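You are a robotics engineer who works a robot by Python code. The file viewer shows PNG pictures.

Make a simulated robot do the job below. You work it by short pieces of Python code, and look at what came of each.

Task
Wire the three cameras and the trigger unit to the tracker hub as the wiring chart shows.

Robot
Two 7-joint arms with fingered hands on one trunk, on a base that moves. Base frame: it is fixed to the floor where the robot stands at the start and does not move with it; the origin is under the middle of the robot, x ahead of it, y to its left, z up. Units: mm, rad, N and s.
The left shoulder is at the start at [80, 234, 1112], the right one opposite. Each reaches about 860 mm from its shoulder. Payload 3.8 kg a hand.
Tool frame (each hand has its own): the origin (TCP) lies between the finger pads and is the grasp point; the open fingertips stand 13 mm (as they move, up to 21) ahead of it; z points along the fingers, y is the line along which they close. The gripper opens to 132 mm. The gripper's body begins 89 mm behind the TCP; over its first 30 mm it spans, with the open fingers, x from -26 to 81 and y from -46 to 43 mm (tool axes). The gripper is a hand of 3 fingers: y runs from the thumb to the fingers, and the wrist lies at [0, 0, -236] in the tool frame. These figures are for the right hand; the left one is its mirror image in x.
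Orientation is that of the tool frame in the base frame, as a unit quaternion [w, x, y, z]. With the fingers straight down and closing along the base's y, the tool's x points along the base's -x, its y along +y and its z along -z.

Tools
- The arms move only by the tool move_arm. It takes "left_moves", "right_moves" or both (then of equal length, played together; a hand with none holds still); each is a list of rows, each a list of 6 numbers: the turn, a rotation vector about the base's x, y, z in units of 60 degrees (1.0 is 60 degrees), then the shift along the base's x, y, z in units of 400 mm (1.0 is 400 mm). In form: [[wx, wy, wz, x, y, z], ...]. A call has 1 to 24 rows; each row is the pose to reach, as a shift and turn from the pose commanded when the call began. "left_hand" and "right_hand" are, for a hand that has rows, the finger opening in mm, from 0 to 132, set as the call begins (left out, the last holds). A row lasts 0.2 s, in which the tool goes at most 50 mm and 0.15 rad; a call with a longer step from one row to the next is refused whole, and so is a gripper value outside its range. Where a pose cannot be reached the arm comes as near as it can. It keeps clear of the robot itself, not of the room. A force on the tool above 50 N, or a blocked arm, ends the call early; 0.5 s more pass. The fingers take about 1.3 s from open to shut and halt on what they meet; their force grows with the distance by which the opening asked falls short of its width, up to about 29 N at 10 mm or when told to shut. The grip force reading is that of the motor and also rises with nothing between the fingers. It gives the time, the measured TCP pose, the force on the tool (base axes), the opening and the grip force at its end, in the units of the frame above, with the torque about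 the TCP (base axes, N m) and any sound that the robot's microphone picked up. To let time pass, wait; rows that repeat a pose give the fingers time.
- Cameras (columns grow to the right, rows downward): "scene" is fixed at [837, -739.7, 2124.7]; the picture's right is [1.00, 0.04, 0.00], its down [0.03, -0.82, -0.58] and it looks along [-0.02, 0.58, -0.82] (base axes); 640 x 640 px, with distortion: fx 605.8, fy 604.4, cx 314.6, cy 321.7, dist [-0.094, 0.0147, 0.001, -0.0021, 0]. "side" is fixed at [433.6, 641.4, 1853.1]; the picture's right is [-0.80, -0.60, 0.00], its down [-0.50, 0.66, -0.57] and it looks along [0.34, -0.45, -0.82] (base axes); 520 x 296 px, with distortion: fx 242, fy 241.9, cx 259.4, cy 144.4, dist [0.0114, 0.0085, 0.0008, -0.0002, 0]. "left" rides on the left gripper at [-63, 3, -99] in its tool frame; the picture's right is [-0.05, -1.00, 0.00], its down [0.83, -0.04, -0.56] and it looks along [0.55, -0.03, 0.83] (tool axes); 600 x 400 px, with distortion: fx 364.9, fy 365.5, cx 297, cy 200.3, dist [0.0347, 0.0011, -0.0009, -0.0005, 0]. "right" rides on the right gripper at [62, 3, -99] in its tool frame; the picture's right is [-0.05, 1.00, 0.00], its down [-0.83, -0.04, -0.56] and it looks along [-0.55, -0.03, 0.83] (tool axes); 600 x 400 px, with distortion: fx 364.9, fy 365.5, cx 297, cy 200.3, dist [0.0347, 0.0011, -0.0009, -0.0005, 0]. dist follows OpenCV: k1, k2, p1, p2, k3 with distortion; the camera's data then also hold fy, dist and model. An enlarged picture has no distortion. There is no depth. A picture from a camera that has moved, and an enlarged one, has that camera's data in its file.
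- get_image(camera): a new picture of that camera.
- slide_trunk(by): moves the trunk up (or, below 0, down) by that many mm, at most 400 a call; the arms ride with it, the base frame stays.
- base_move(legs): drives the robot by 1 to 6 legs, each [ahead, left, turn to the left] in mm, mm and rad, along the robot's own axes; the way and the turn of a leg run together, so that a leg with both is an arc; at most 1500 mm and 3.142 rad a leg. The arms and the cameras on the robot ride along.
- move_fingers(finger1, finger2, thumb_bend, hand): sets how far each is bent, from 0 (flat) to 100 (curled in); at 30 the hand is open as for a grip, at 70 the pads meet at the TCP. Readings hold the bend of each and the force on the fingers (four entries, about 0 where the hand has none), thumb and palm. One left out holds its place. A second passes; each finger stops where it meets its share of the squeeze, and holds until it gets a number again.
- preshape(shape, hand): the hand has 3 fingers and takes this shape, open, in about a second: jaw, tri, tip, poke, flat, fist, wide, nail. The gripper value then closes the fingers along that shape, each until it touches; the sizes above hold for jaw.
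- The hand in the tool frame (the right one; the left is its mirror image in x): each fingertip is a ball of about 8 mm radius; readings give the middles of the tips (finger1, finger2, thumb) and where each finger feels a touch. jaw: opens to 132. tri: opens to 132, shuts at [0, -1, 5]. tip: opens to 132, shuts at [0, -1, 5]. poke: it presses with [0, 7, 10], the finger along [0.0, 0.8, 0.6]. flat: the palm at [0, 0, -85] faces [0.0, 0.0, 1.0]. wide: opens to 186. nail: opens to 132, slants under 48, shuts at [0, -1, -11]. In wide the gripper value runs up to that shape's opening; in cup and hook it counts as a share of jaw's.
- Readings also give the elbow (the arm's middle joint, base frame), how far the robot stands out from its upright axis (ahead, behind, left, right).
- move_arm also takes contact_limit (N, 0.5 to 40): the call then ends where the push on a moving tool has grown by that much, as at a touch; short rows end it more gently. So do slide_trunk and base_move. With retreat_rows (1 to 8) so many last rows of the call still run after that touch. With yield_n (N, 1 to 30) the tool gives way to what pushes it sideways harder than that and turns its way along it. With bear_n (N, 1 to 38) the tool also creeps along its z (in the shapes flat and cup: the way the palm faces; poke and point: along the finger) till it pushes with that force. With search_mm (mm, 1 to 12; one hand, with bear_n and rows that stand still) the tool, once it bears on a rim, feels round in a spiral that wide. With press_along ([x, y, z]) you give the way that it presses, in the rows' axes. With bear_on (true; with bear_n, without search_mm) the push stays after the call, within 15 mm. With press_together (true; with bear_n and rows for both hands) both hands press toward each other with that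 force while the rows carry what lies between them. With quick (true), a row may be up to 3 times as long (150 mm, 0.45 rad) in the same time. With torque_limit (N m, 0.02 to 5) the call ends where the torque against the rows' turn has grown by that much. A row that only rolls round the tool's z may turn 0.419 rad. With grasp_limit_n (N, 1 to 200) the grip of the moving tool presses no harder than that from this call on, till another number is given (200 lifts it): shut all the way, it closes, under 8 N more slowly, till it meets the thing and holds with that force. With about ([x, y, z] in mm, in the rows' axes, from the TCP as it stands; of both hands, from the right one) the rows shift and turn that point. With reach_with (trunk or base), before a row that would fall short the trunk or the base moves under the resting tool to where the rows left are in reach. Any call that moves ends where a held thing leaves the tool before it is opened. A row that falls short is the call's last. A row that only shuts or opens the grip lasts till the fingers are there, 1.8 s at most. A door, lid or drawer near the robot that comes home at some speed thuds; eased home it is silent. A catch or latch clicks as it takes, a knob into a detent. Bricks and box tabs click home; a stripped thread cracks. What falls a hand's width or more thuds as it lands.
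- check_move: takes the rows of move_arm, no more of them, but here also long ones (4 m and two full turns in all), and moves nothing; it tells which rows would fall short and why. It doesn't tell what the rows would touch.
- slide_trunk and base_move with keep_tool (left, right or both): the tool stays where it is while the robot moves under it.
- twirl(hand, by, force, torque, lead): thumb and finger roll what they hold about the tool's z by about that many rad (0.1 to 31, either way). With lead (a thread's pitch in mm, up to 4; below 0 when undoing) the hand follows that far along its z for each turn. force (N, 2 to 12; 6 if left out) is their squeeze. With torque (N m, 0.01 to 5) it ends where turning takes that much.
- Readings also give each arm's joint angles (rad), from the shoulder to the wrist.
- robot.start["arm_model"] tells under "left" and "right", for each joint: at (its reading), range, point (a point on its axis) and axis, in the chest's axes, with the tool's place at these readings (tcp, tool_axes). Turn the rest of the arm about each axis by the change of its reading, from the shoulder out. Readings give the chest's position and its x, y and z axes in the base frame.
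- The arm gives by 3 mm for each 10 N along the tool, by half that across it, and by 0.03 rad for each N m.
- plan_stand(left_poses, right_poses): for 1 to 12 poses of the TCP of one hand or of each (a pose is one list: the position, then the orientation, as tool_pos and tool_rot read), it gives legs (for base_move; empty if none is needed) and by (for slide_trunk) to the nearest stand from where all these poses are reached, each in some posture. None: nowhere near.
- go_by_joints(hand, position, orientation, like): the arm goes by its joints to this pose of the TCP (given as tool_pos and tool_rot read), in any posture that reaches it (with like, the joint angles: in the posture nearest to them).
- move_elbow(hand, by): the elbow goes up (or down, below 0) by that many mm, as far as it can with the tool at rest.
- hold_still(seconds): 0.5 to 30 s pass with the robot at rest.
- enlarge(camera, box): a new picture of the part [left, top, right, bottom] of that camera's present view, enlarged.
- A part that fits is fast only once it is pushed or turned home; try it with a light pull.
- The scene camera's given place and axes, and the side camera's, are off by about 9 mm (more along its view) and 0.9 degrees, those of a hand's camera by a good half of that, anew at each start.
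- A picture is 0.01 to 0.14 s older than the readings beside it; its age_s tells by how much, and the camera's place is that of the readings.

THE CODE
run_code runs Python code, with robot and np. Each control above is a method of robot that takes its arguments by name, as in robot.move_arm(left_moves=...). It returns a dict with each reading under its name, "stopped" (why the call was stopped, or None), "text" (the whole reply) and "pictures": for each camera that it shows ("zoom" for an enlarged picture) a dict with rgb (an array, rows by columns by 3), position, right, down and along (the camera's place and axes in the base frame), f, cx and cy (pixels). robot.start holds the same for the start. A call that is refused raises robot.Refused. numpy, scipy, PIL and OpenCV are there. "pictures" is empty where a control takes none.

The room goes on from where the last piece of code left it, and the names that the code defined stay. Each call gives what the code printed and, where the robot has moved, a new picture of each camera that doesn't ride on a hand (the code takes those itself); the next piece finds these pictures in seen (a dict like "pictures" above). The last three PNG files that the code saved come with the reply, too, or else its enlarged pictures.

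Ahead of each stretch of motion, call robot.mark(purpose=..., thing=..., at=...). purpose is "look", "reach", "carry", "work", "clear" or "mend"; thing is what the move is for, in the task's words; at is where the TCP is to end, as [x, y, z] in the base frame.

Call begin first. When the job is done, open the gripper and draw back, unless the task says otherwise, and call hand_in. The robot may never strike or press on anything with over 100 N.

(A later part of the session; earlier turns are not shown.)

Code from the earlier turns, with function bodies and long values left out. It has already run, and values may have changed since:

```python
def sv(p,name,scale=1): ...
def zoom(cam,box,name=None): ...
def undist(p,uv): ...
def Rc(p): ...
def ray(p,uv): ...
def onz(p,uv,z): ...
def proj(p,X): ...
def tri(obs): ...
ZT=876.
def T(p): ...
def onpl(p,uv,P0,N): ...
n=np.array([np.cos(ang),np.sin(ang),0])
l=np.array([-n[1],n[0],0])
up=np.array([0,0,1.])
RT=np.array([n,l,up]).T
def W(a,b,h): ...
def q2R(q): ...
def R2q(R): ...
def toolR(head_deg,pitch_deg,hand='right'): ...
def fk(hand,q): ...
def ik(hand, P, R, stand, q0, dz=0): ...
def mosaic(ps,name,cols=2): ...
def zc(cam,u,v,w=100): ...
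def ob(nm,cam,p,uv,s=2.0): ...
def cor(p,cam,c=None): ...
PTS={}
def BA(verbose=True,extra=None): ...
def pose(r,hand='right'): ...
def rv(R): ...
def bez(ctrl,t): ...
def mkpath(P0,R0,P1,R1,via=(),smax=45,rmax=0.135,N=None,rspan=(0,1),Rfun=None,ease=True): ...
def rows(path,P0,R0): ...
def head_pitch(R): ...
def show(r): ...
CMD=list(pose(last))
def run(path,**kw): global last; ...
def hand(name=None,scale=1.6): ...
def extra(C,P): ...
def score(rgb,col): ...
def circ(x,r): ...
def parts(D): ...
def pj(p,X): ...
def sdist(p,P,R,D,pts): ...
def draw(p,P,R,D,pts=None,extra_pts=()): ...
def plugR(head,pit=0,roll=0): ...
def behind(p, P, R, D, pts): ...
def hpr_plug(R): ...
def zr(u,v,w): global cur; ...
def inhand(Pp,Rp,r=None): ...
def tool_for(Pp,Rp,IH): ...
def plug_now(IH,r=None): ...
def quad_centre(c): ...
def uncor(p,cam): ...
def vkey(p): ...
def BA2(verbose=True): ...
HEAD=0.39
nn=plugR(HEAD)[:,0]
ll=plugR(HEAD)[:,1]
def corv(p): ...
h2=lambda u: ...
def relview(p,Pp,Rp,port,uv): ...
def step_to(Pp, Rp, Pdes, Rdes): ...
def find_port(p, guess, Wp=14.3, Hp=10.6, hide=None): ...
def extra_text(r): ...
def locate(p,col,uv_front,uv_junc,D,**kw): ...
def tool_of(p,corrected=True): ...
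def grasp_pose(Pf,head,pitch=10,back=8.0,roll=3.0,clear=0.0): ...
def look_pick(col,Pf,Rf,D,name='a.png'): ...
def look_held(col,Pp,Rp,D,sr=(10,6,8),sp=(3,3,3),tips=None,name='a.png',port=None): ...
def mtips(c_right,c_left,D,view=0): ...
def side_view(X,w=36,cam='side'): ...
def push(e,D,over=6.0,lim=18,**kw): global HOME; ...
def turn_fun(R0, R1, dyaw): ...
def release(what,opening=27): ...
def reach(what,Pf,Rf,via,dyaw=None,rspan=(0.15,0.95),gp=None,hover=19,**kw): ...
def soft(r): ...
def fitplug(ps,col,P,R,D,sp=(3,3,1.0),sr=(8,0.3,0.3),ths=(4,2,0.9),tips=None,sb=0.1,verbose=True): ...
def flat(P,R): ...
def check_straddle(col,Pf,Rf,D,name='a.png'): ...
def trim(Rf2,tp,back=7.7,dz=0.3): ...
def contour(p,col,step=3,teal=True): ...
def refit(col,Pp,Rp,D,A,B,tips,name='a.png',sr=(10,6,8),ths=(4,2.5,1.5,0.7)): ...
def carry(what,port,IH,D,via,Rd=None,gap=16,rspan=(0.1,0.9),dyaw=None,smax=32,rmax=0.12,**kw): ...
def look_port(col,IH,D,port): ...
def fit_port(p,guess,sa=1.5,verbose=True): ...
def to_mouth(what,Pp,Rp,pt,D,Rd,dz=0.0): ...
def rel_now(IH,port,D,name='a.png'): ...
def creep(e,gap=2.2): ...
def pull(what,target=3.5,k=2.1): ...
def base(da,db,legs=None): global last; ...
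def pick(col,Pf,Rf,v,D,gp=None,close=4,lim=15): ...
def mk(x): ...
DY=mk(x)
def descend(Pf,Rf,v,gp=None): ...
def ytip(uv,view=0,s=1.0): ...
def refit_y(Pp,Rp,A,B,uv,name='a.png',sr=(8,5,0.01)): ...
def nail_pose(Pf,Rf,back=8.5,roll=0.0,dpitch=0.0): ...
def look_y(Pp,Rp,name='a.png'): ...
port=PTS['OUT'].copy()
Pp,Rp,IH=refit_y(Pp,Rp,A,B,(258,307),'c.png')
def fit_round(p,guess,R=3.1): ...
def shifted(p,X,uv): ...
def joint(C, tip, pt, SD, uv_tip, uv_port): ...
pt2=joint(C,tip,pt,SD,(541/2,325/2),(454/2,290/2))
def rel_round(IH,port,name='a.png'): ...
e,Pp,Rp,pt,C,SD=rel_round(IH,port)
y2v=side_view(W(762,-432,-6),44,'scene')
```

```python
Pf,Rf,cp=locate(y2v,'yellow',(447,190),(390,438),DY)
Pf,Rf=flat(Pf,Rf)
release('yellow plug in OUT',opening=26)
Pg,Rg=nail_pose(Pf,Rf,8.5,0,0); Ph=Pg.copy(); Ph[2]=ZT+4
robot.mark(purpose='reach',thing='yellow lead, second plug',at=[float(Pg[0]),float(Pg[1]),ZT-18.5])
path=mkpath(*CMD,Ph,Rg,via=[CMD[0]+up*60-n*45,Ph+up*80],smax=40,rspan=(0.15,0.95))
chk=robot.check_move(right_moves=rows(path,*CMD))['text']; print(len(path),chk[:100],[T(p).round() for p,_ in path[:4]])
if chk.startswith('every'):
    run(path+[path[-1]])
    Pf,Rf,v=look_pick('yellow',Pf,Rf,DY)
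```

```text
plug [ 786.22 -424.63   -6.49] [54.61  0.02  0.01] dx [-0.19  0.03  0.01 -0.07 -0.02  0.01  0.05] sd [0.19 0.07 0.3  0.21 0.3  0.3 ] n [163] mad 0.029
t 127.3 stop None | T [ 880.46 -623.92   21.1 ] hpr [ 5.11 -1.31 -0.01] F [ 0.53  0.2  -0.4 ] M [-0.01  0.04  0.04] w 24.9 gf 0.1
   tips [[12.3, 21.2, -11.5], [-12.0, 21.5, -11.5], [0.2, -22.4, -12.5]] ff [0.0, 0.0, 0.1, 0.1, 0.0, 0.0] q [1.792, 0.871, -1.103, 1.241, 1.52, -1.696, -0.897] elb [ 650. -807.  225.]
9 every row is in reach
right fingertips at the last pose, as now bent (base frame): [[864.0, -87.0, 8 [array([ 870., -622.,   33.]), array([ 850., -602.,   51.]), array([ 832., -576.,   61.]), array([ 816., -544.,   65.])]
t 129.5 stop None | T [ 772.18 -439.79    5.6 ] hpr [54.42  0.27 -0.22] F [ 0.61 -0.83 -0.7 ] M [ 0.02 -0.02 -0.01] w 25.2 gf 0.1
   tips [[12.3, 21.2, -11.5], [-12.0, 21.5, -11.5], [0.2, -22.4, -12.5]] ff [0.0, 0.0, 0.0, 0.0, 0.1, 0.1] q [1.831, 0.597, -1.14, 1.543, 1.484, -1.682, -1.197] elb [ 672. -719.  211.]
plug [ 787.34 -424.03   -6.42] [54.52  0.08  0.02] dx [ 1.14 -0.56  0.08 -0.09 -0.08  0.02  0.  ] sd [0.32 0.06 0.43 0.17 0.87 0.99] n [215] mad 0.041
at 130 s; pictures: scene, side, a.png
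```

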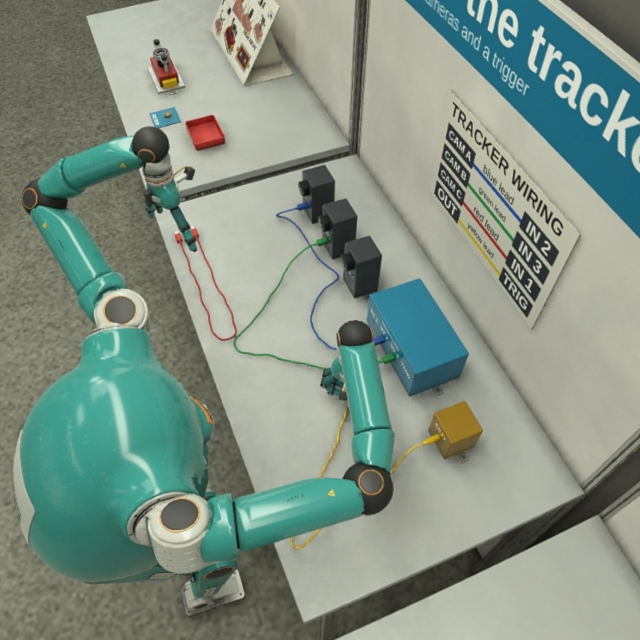

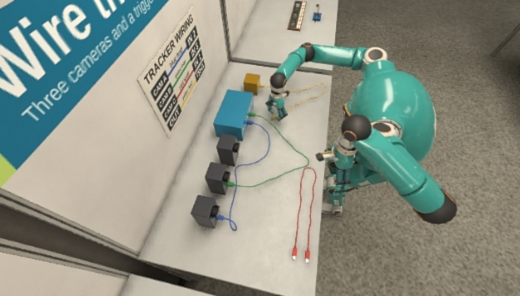

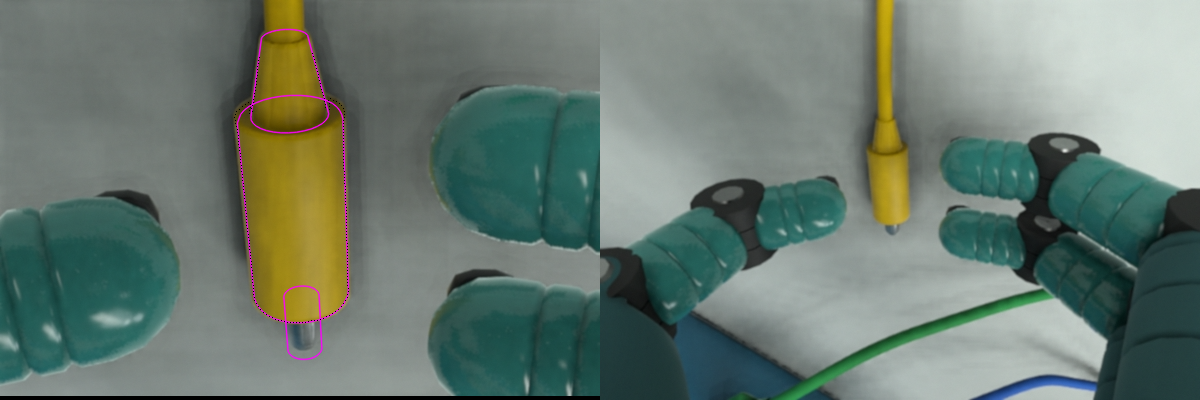

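```python
Pg,Rg=nail_pose(Pf,Rf,8.5,0,0)
d=Pg-tool_of(v)[0]+plugR(hpr_plug(Rf)[0])@np.array([0.7,0.6,0]); dxy=np.array([d[0],d[1],0]); print(dxy@RT)
z0=CMD[0][2]-ZT
path=[(CMD[0]+dxy*min(1,(i+1)/2)-up*(z0-h),Rg) for i,h in enumerate([-1,-6,-11,-15,-17.5,-19.5,-21.5])]
r=run(path,contact_limit=3.0); CMD[1]=Rg
v=zr(291,195,220); Pf2,Rf2,cp=fitplug([v],'yellow',Pf,Rf,DY,sp=(3,3,1.0),sr=(5,1,0.01)); Pt,Rt=tool_of(v)
tp=np.array([Rf2.T@(Pt+Rt@np.array(t)-Pf2) for t in [(12,20.2,-11),(-12,20.2,-11),(0,-21.9,-11.5)]]); print(tp)
mosaic([draw(v,Pf2,Rf2,DY,cp[0])],'b.png',1)
if abs(tp[1,0]+8.2)>1.3 or abs((tp[:2,1].mean()+tp[2,1])/2)>2.0: trim(Rf2,tp,8.2,0.0)
r=run([(CMD[0],CMD[1])]*2,right_hand=0,grasp_limit_n=12)
Pp,Rp,IH,A,B=look_y(Pf2,Rf2)
```

```text
[3.59 0.51 0.  ]
t 131.3 stop None | T [ 778.03 -439.49  -19.4 ] hpr [54.33  0.27 -0.22] F [ 0.42 -0.52  1.5 ] M [-0.04  0.01  0.01] w 25.2 gf 0.1
   tips [[12.3, 21.2, -11.5], [-12.0, 21.5, -11.5], [0.2, -22.4, -12.5]] ff [0.7, 0.0, 0.0, 0.1, 0.7, 0.1] q [1.798, 0.579, -1.161, 1.511, 1.445, -1.648, -1.218] elb [ 672. -720.  198.]
   right_touch [[13.6, 17.6, -2.7], None, [1.7, -20.0, -3.2]]
plug [ 786.63 -422.58   -5.85] [54.63  0.38  0.02] dx [ 0.77  1.42  0.56  0.11 -0.3  -0.   -0.05] sd [0.47 0.06 0.56 0.15 0.81 0.01] n [255] mad 0.063
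[[-29.83  19.8   -1.69]
 [ -5.83  19.79  -1.73]
 [-17.84 -22.31  -1.21]]
trim [-2.37  1.26  0.  ]
t 131.8 stop None | T [ 774.84 -440.45  -19.7 ] hpr [54.42  0.27 -0.22] F [1.51 0.19 2.5 ] M [-0.01  0.06  0.04] w 25.6 gf 0.1
   tips [[12.3, 21.2, -11.5], [-12.0, 21.5, -11.5], [0.2, -22.4, -12.5]] ff [1.6, 0.1, 0.0, 0.0, 0.7, 0.0] q [1.794, 0.585, -1.159, 1.525, 1.445, -1.649, -1.213] elb [ 672. -720.  195.]
   right_touch [[13.0, 17.8, -2.8], None, [0.3, -21.8, -2.9]]
t 132.7 stop None | T [ 774.58 -440.55  -19.4 ] hpr [54.42  0.27 -0.22] F [ 0.5  -0.34  3.7 ] M [ 0.02  0.04 -0.04] w 11.5 gf 2.5
   tips [[12.2, 11.8, -10.9], [-12.3, 12.3, -10.8], [-0.4, -15.2, -12.3]] ff [2.0, 1.8, 0.0, 0.0, 3.8, 0.0] q [1.794, 0.585, -1.159, 1.527, 1.447, -1.649, -1.213] elb [ 672. -720.  195.]
   right_touch [[10.4, 9.1, -7.2], [-10.9, 8.9, -6.6], [-0.3, -10.9, -7.1]]
plug [ 792.37 -424.75   -7.52] [50.79 -2.03  0.05] dx [ 1.54 -5.94 -1.67 -3.84  2.41  0.    0.05] sd [0.71 0.07 0.75 0.13 1.25 0.01] n [177, 154] mad 0.093
in hand [-22.76  -3.74 -11.25] axis [-1.   -0.07  0.04] front ball [-11.75  15.    -0.73]
at 133 s; pictures: scene, side, b.png, a.png
```

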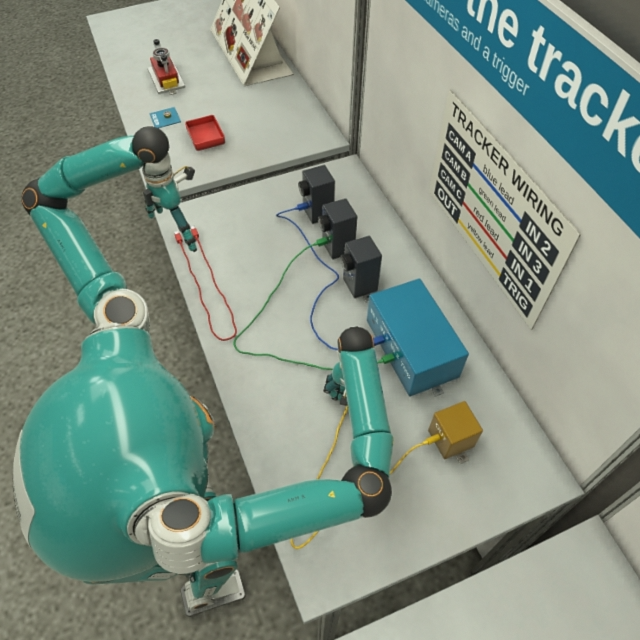

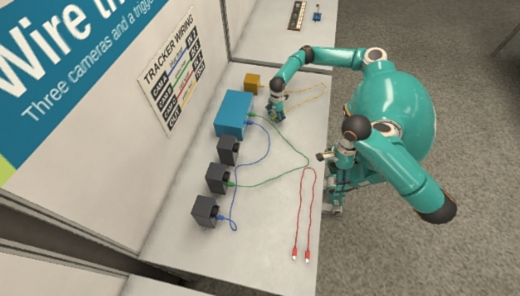

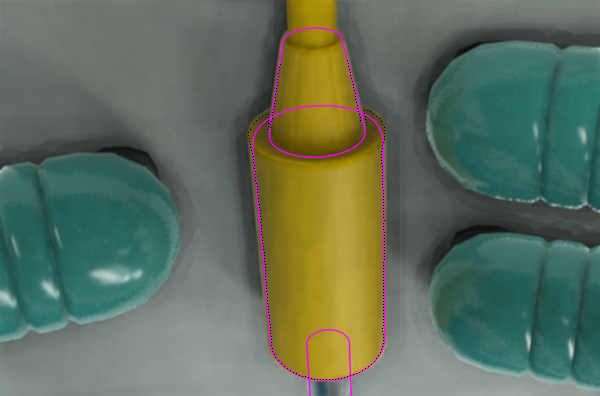

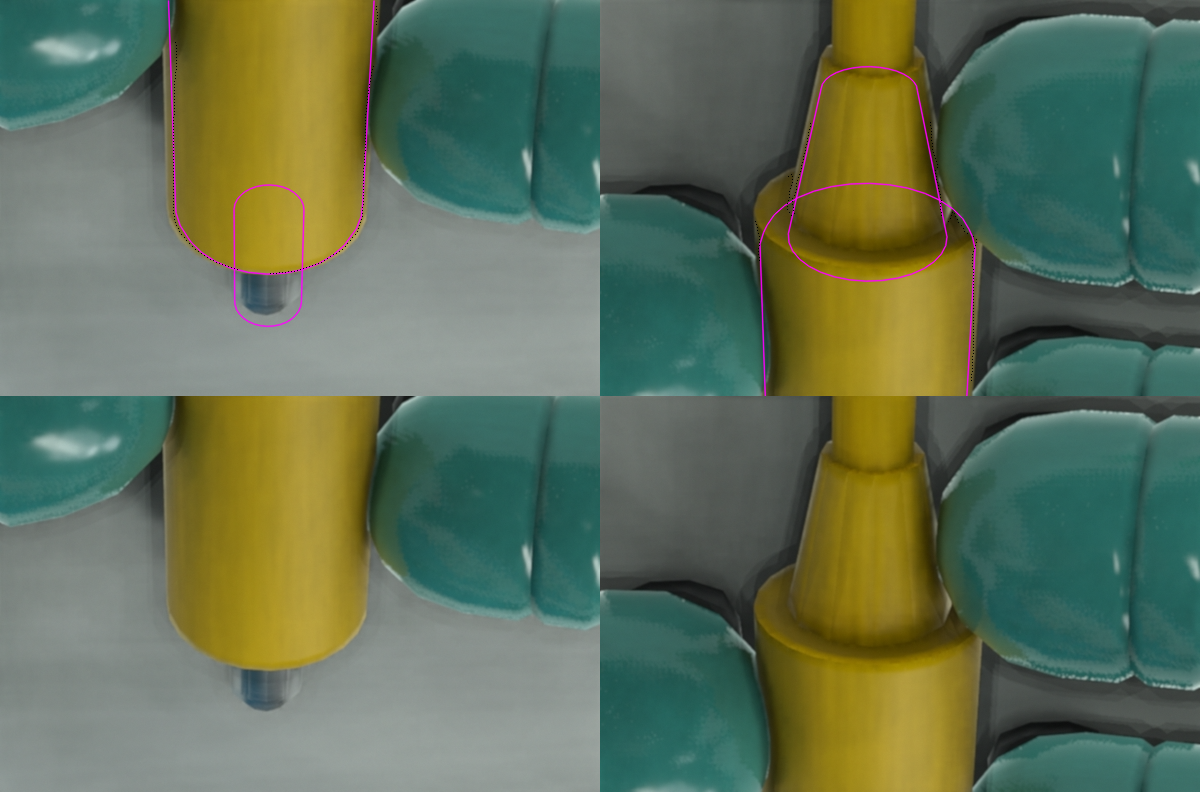

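```python
port=PTS['TRIG'].copy()
robot.mark(purpose='carry',thing='yellow lead plug to TRIG',at=[float(v) for v in tool_for(port,plugR(HEAD),IH)[0]])
r=run([(CMD[0]+up*z,CMD[1]) for z in (1,1.5,4,8,8)],right_hand=0)
Pp,Rp,IH,A,B=look_y(*plug_now(IH))
```

```text
t 133.9 stop None | T [ 775.69 -441.72  -14.  ] hpr [54.33  0.27 -0.22] F [-0.66 -0.25 -0.1 ] M [ 0.01  0.04 -0.01] w 8.2 gf 11.8
   tips [[12.3, 11.1, -10.5], [-11.7, 11.2, -11.0], [-0.6, -14.3, -13.5]] ff [4.5, 4.9, 0.0, 0.0, 9.3, 0.0] q [1.801, 0.588, -1.152, 1.527, 1.454, -1.658, -1.211] elb [ 671. -722.  199.]
   right_touch [[8.5, 4.6, -11.2], [-11.2, 4.8, -10.8], [-0.6, -8.3, -10.9]]
plug [ 791.66 -425.22   -1.88] [50.34 -8.15 -0.13] dx [-0.05  0.35  0.75 -0.24  6.18 -0.    0.01] sd [0.87 0.06 0.83 0.14 1.24 0.01] n [173, 110] mad 0.191
in hand [-22.76  -4.08 -11.81] axis [-0.99 -0.07  0.15] front ball [-11.64  15.27  -2.5 ]
at 134 s; pictures: scene, side, a.png
```

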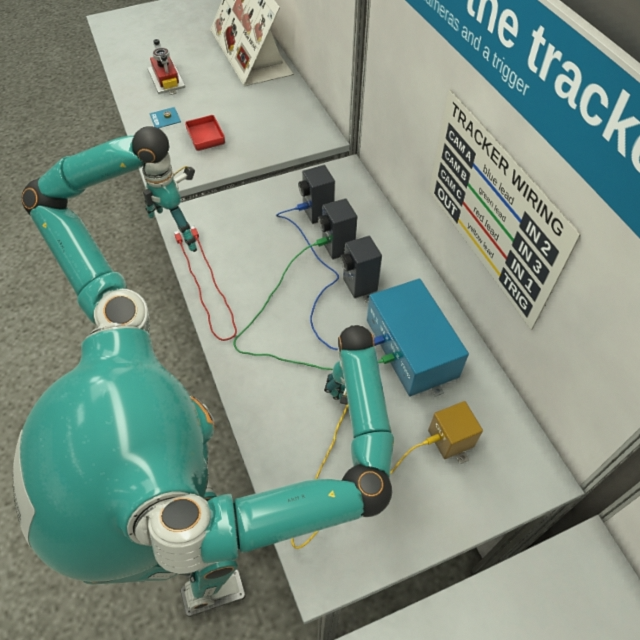

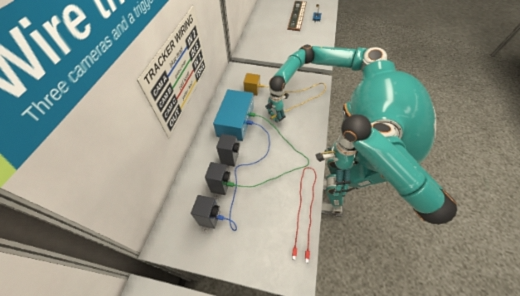

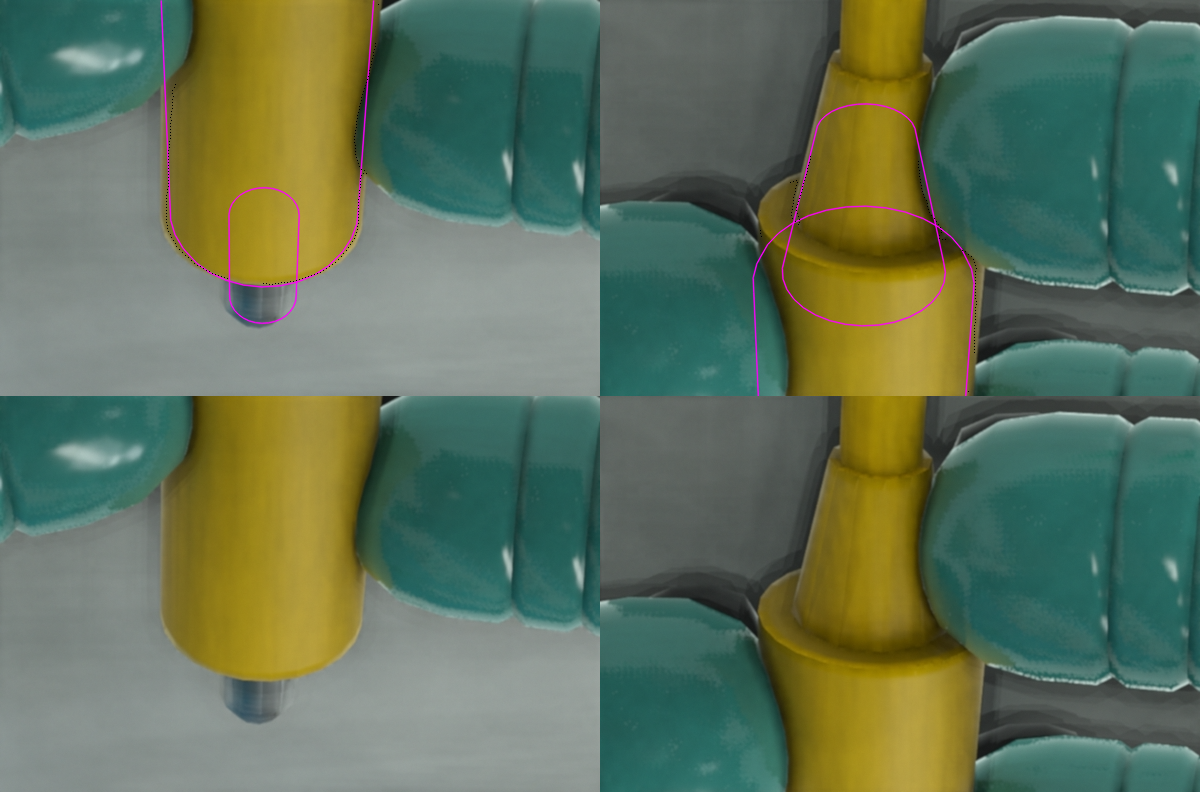

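```python
def refit_y2(A,B,pin,junc,rear,name='a.png'):
    Pt,Rt=tool_of(A); P0=Pt+Rt@np.array([-21,-4,-13.5]); ax=Rt@np.array([-1,-0.07,0]); ax/=np.linalg.norm(ax)
    y=np.cross(Rt@np.array([0,0,-1.]),ax); y/=np.linalg.norm(y); R0=np.array([ax,y,np.cross(ax,y)]).T
    tips=ytip(pin)+[(1,[-DY['L']-DY['Lc'],0,DY['r1']],np.array(junc,float),2.0),(1,[-DY['L']+0.25,0,DY['Rr']-0.25],np.array(rear,float),2.0)]
    return refit('yellow',P0,R0,DY,A,B,tips,name=name,sr=(8,5,0.01))
Pp,Rp,IH=refit_y2(A,B,(258,327),(282,82),(270,274),'b.png'); print(IH[1][:,0])
r=carry('yellow lead plug to TRIG',port,IH,DY,[CMD[0]+up*45-l*10],Rd=plugR(HEAD+1,0,7),rspan=(0.05,0.85),smax=25,gap=16)
if r:
    A=zr(296,255,130); B=zr(297,178,130); C=zr(283,297,110); SD=side_view(port-n*12,18)
    mosaic([A,B,C,SD],'a.png'); hand('c.png',1.5)
```

```text
plug [ 790.69 -426.51    0.55] [49.14  2.71 -0.04] dx [ 0.16 -0.02  0.75 -1.3  -2.5  -0.   -0.06] sd [0.54 0.04 0.57 0.1  0.64 0.01] n [172, 99] mad 0.134
in hand [-21.16  -4.03 -14.25] front ball [-11.73  18.11 -19.15]
[-0.99 -0.09 -0.04]
end [ 853.73 -454.51   17.92] [ 6.7 -1.9  7.2]
10 [[776.0, -444.0, -5.0], [778.0, -447.0, 6.0], [781.0, -449.0, 14.0], [786.0, -451.0, 20.0], [793.0, -452.0, 23.0], [802.0, -453.0, 25.0], [813.0, -454.0, 25.0], [826.0, -454.0, 23.0], [846.0, -454.0, 20.0], [854.0, -455.0, 18.0]]
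t 136.3 stop None | T [ 852.32 -453.53   17.8 ] hpr [ 6.87 -1.7   7.15] F [-0.81  0.15 -0.1 ] M [ 0.01 -0.04 -0.02] w 8.1 gf 12.6
   tips [[11.6, 9.5, -10.6], [-11.7, 11.2, -11.0], [-0.6, -14.3, -13.5]] ff [4.5, 5.0, 0.0, 0.1, 9.5, 0.0] q [1.845, 0.559, -1.065, 1.157, 1.522, -1.646, -0.709] elb [ 675. -707.  211.]
   right_touch [[9.2, 5.2, -11.4], [-11.1, 5.0, -10.8], [-1.1, -7.8, -12.0]]
at 136 s; pictures: scene, side, b.png, a.png, c.png
```

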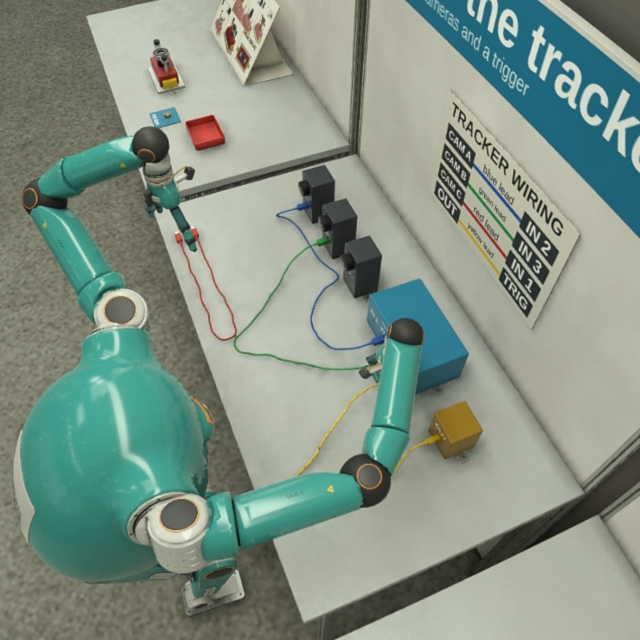

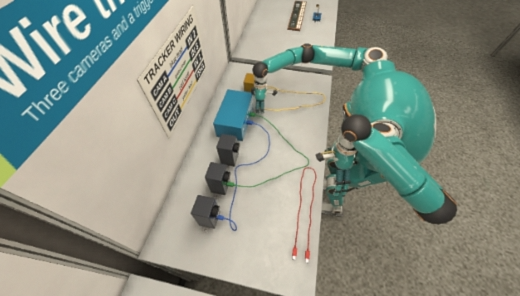

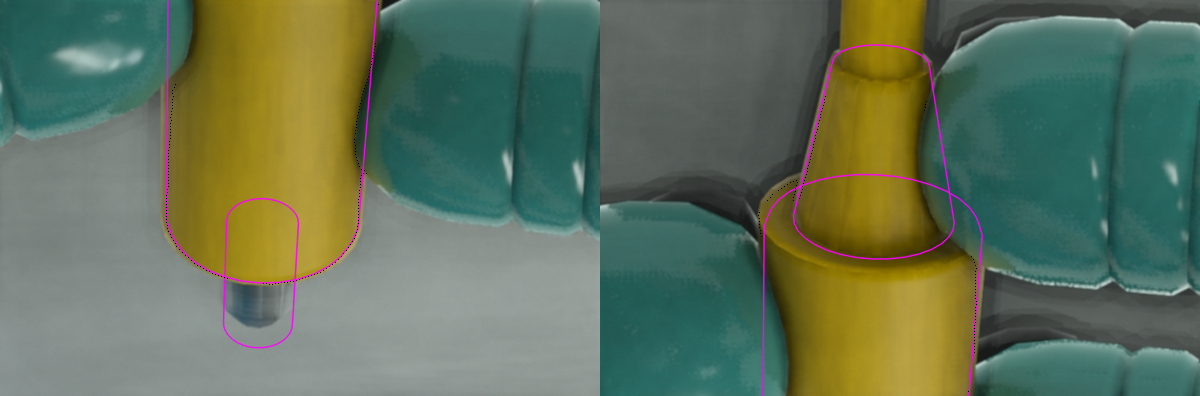

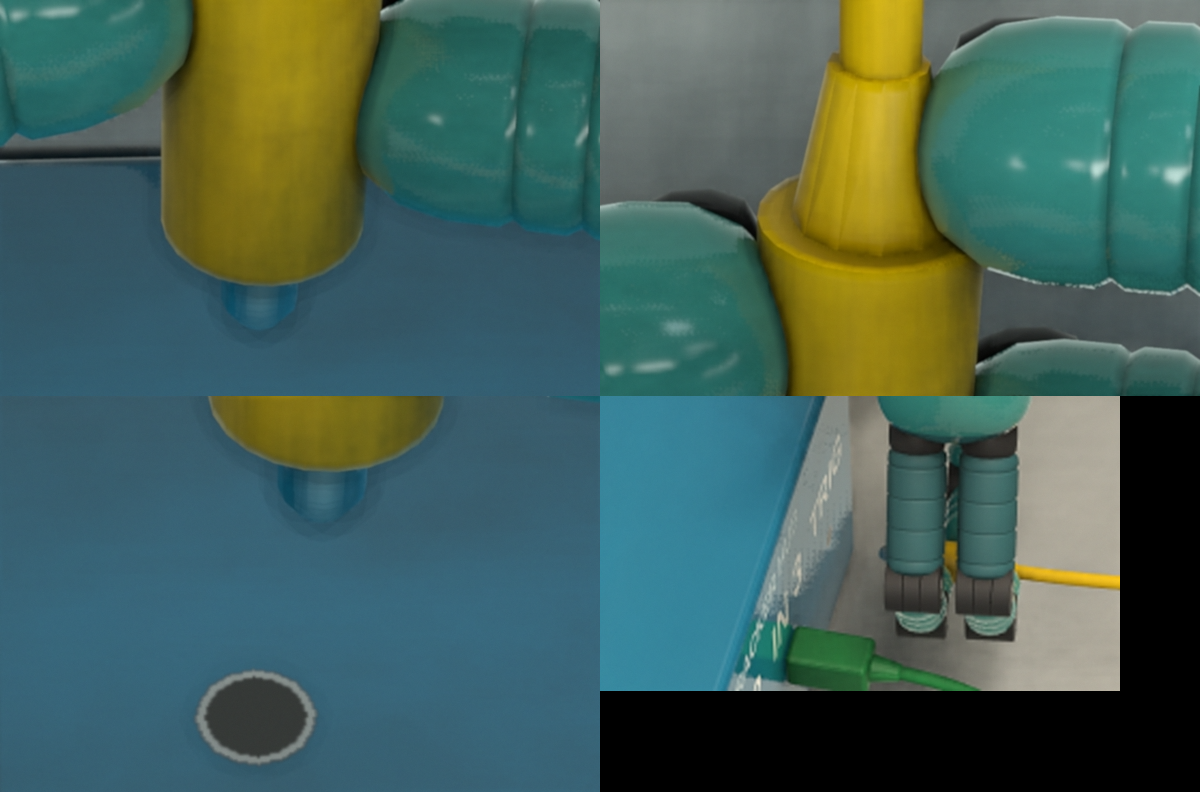

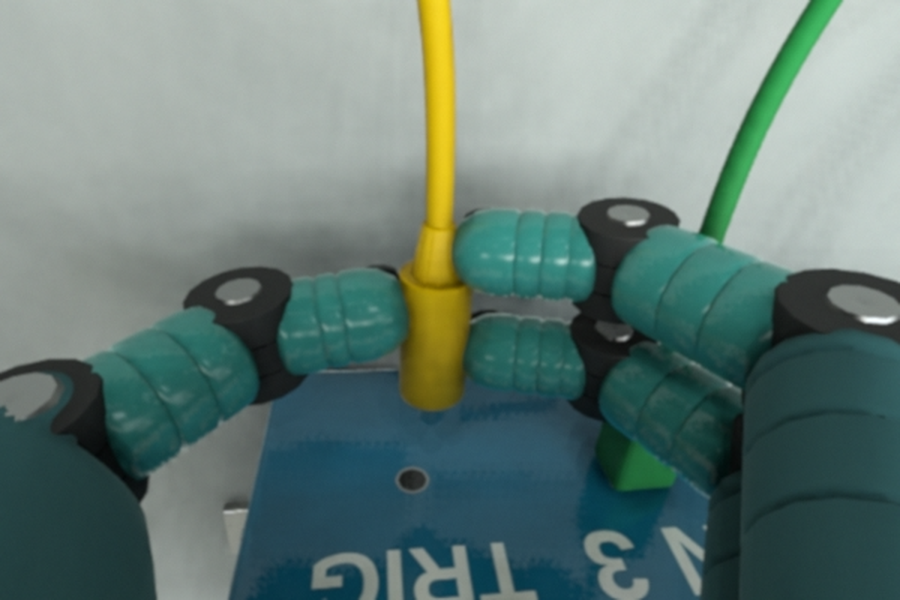

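```python
Pp,Rp,IH=refit_y2(A,B,(259,329),(281,80),(271,270),'b.png'); print(IH[1][:,0],hpr_plug(Rp))
pt,rad=fit_round(C,port,3.55)
hb=T(pt)[2]-T(onpl(A,(80,159),pt,nn))[2]; print('bottom edge',hb)
k=np.mean([3.53/rad,41.7/hb]); pt2=C['position']+(pt-C['position'])*k
tip=Pp+Rp[:,0]*DY['Lm']; print(3.53/rad,41.7/hb,(tip-pt)@plugR(HEAD),(tip-pt2)@plugR(HEAD))
pt2=(pt+pt2)/2; e=(tip-pt2)@plugR(HEAD)
to_mouth('yellow lead plug into TRIG',Pp,Rp,pt2+ll*0.2*e[1]+up*0.1*e[2],DY,plugR(HEAD+1,0,hpr_plug(Rp)[2]))
e,Pp,Rp,pt,C,SD=rel_round(IH,port)
sv(zr(288,288,70),'c.png',2)
```

```text
plug [ 873.77 -454.53   30.96] [1.51 0.63 7.08] dx [-0.04  0.02  0.95 -1.22 -2.98 -0.   -0.02] sd [0.52 0.04 0.54 0.1  0.63 0.01] n [149, 107] mad 0.067
in hand [-20.96  -3.97 -14.45] front ball [-11.67  18.08 -19.27]
[-0.99 -0.09 -0.05] [1.51 0.63 7.08]
round port [71.87 -0.24  0.04  3.58]
bottom edge 41.883835390026206
0.9860335195530732 0.9956108272245292 [-18.06   3.38   0.16] [-17.1    3.47  -0.66]
t 137.6 stop None | T [ 867.55 -455.32   19.2 ] hpr [ 6.8  -2.46  6.99] F [ 0.06 -0.36  0.4 ] M [-0.02 -0.01  0.01] w 8.1 gf 12.0
   tips [[11.6, 9.5, -10.6], [-11.7, 11.2, -11.0], [-0.6, -14.3, -13.5]] ff [4.5, 4.8, 0.1, 0.1, 9.4, 0.1] q [1.868, 0.524, -1.066, 1.038, 1.522, -1.656, -0.782] elb [ 673. -697.  218.]
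   right_touch [[9.2, 4.8, -10.4], [-11.3, 4.3, -11.0], [-0.9, -7.6, -12.7]]
round port [52.29  0.2   0.24  3.58]
tip rel port [-2.09  0.16  0.77] [1.46 0.02 6.86]
at 138 s; pictures: scene, side, b.png, a.png, c.png
```

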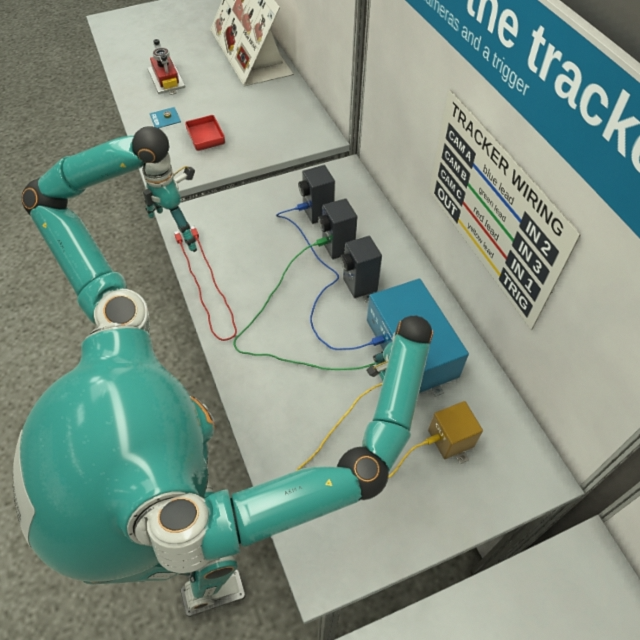

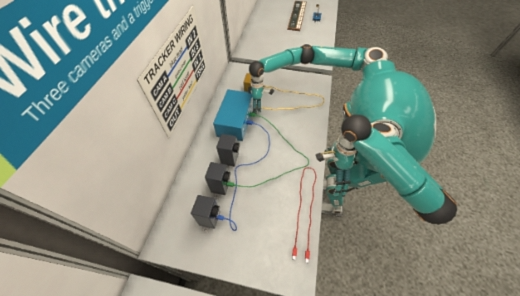

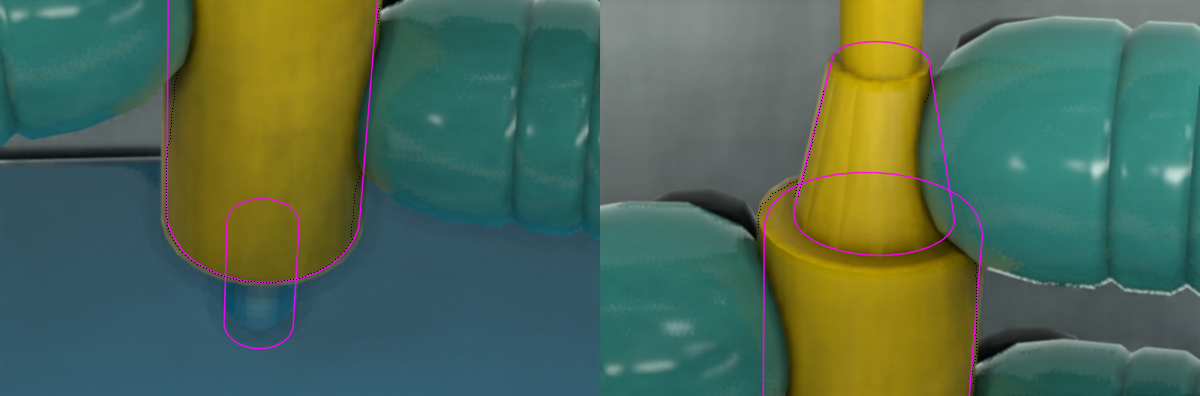

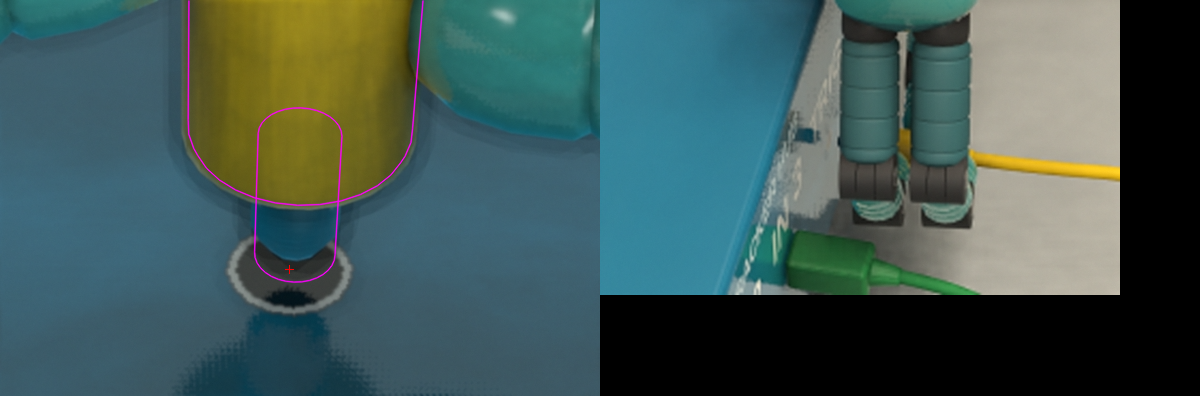

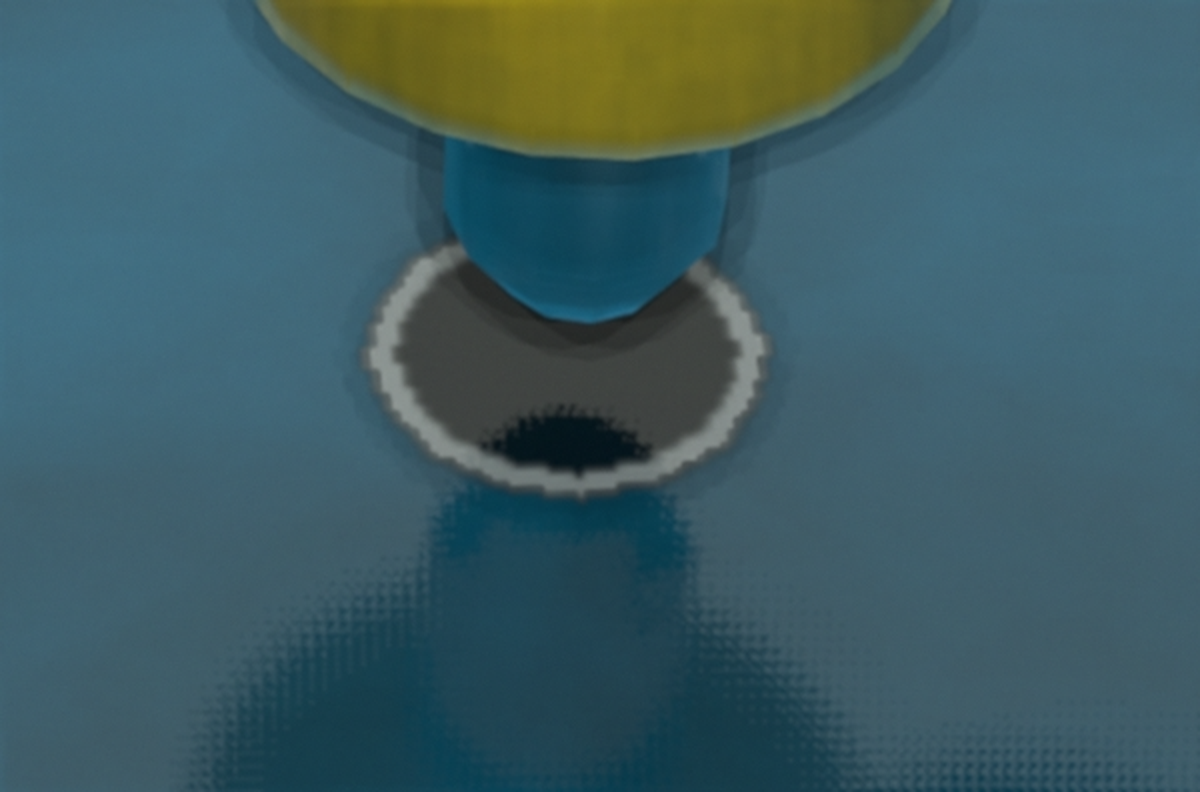

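```python
r=push(np.array([-2.7,0.15,0.25]),DY,over=6.0,lim=15)
v1=zr(288,245,160); s1=side_view(port-n*8,22)
if r.get('heard'): pull('yellow plug in TRIG',target=3.0,k=2.0)
mosaic([v1,s1,zr(288,245,160),side_view(port-n*8,22)],'a.png')
r1v=side_view(W(555,195,-6),60,'scene'); sv(r1v,'b.png')
```

```text
t 139.8 stop None | T [ 881.19 -455.06   19.2 ] hpr [ 6.94 -2.46  7.  ] F [-9.98 -1.16 -1.2 ] M [-0.01 -0.11 -0.01] w 7.6 gf 12.2
   tips [[11.4, 11.2, -10.9], [-11.7, 11.2, -11.0], [-0.6, -14.3, -13.5]] ff [7.3, 4.3, 0.0, 0.0, 9.5, 0.0] q [1.887, 0.483, -1.068, 0.927, 1.513, -1.653, -0.852] elb [ 676. -683.  218.]
   right_touch [[9.3, 6.4, -9.9], [-10.9, 4.3, -10.8], [-1.3, -8.4, -11.7]]
   heard snap
['heard: snap']
t 140.7 stop None | T [ 880.53 -456.74   18.5 ] hpr [ 6.85 -2.1   7.02] F [ 1.42  2.87 -0.6 ] M [-0.06 -0.03  0.01] w 7.4 gf 12.2
   tips [[11.7, 9.6, -11.6], [-11.7, 11.2, -11.0], [-0.6, -14.3, -13.5]] ff [5.3, 6.1, 0.0, 0.0, 8.1, 0.0] q [1.881, 0.494, -1.066, 0.953, 1.511, -1.653, -0.838] elb [ 675. -683.  214.]
   right_touch [[9.5, 5.5, -9.4], [-10.9, 5.3, -11.2], [-0.6, -6.9, -11.9]]
back 6.495363637671393 [] mean [-0.28  2.97 -1.18]
at 141 s; pictures: scene, side, a.png, b.png
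```

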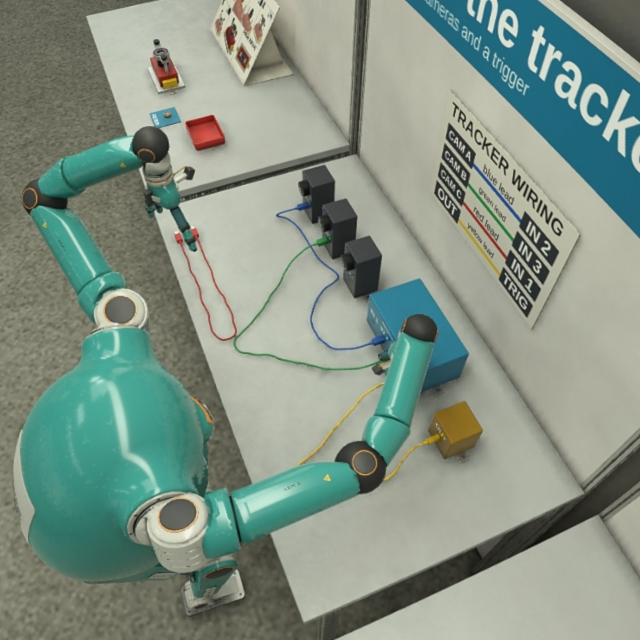

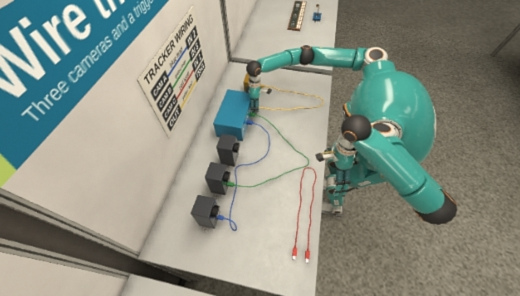

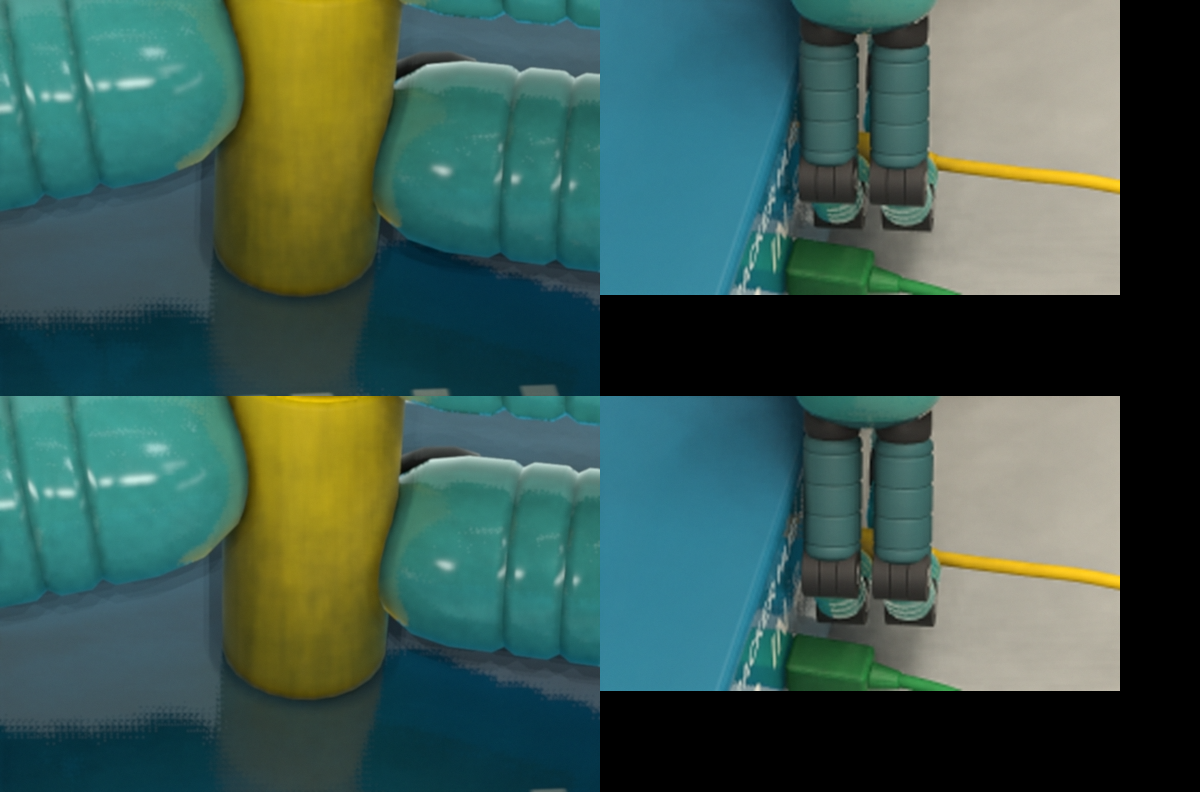

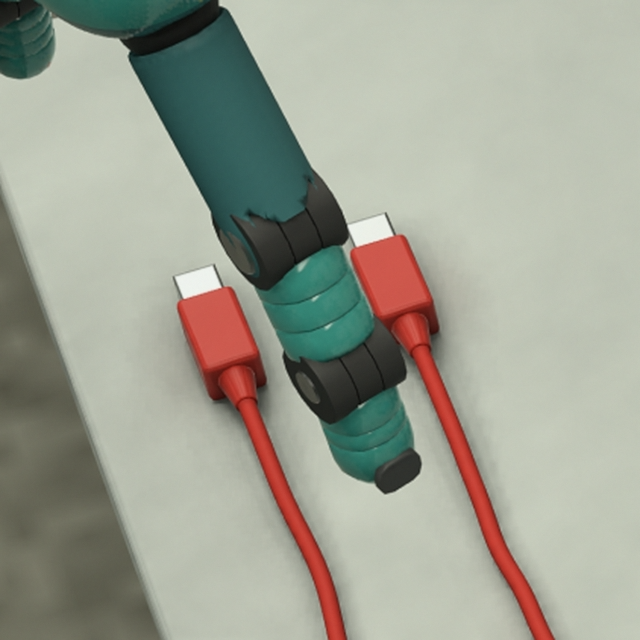

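```python
r=run([(CMD[0]-nn*1.7+ll*0.5,CMD[1])]*3); Fm=np.array(r['right_mean force'])@RT; print('mean',Fm)
v1=zr(288,245,160)
if Fm[0]>1.8:
    release('yellow plug in TRIG',opening=17)
    Pv=W(640,-345,150); Rv=toolR(60,11)
    path=mkpath(*CMD,Pv,Rv,via=[CMD[0]+up*70-n*8,W(800,-420,160)],smax=40,rspan=(0.25,1))
    print([T(p).round() for p,_ in path[:4]])
    run(path)
    mosaic([v1,side_view(W(870,-430,30),60,'scene')],'a.png')
```

```text
t 141.4 stop None | T [ 880.18 -456.8    18.5 ] hpr [ 6.72 -2.02  6.87] F [ 4.32  1.99 -1.1 ] M [0.01 0.02 0.  ] w 7.4 gf 12.2
   tips [[11.7, 9.6, -11.6], [-11.7, 11.2, -11.0], [-0.6, -14.3, -13.5]] ff [4.3, 5.9, 0.1, 0.0, 8.4, 0.1] q [1.88, 0.496, -1.065, 0.96, 1.511, -1.653, -0.833] elb [ 673. -687.  218.]
   right_touch [[9.7, 5.0, -9.3], [-11.1, 5.8, -11.3], [-1.3, -6.9, -12.1]]
mean [ 3.89  1.82 -0.42]
t 142.8 stop None | T [ 878.12 -455.53   18.3 ] hpr [ 6.58 -2.37  6.96] F [-0.39 -0.37 -0.4 ] M [-0.01  0.02  0.  ] w 17.1 gf 0.0
   tips [[11.7, 16.9, -11.5], [-12.7, 16.7, -10.9], [-0.1, -18.4, -11.7]] ff [0.0, 0.0, 0.1, 0.1, 0.1, 0.0] q [1.876, 0.499, -1.063, 0.969, 1.511, -1.656, -0.826] elb [ 673. -688.  217.]
[array([ 875., -456.,   34.]), array([ 861., -450.,   68.]), array([ 847., -444.,   87.]), array([ 829., -435.,  104.])]
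t 145.5 stop None | T [ 641.92 -344.45  150.9 ] hpr [60.05 11.14 -0.21] F [ 0.36 -0.17  0.1 ] M [0.   0.   0.01] w 17.1 gf 0.0
   tips [[11.7, 16.9, -11.5], [-12.7, 16.7, -10.9], [-0.1, -18.4, -11.7]] ff [0.1, 0.0, 0.0, 0.0, 0.1, 0.1] q [2.093, 0.485, -0.981, 1.826, 1.653, -1.723, -0.799] elb [ 669. -664.  288.]
at 145 s; pictures: scene, side, a.png
```

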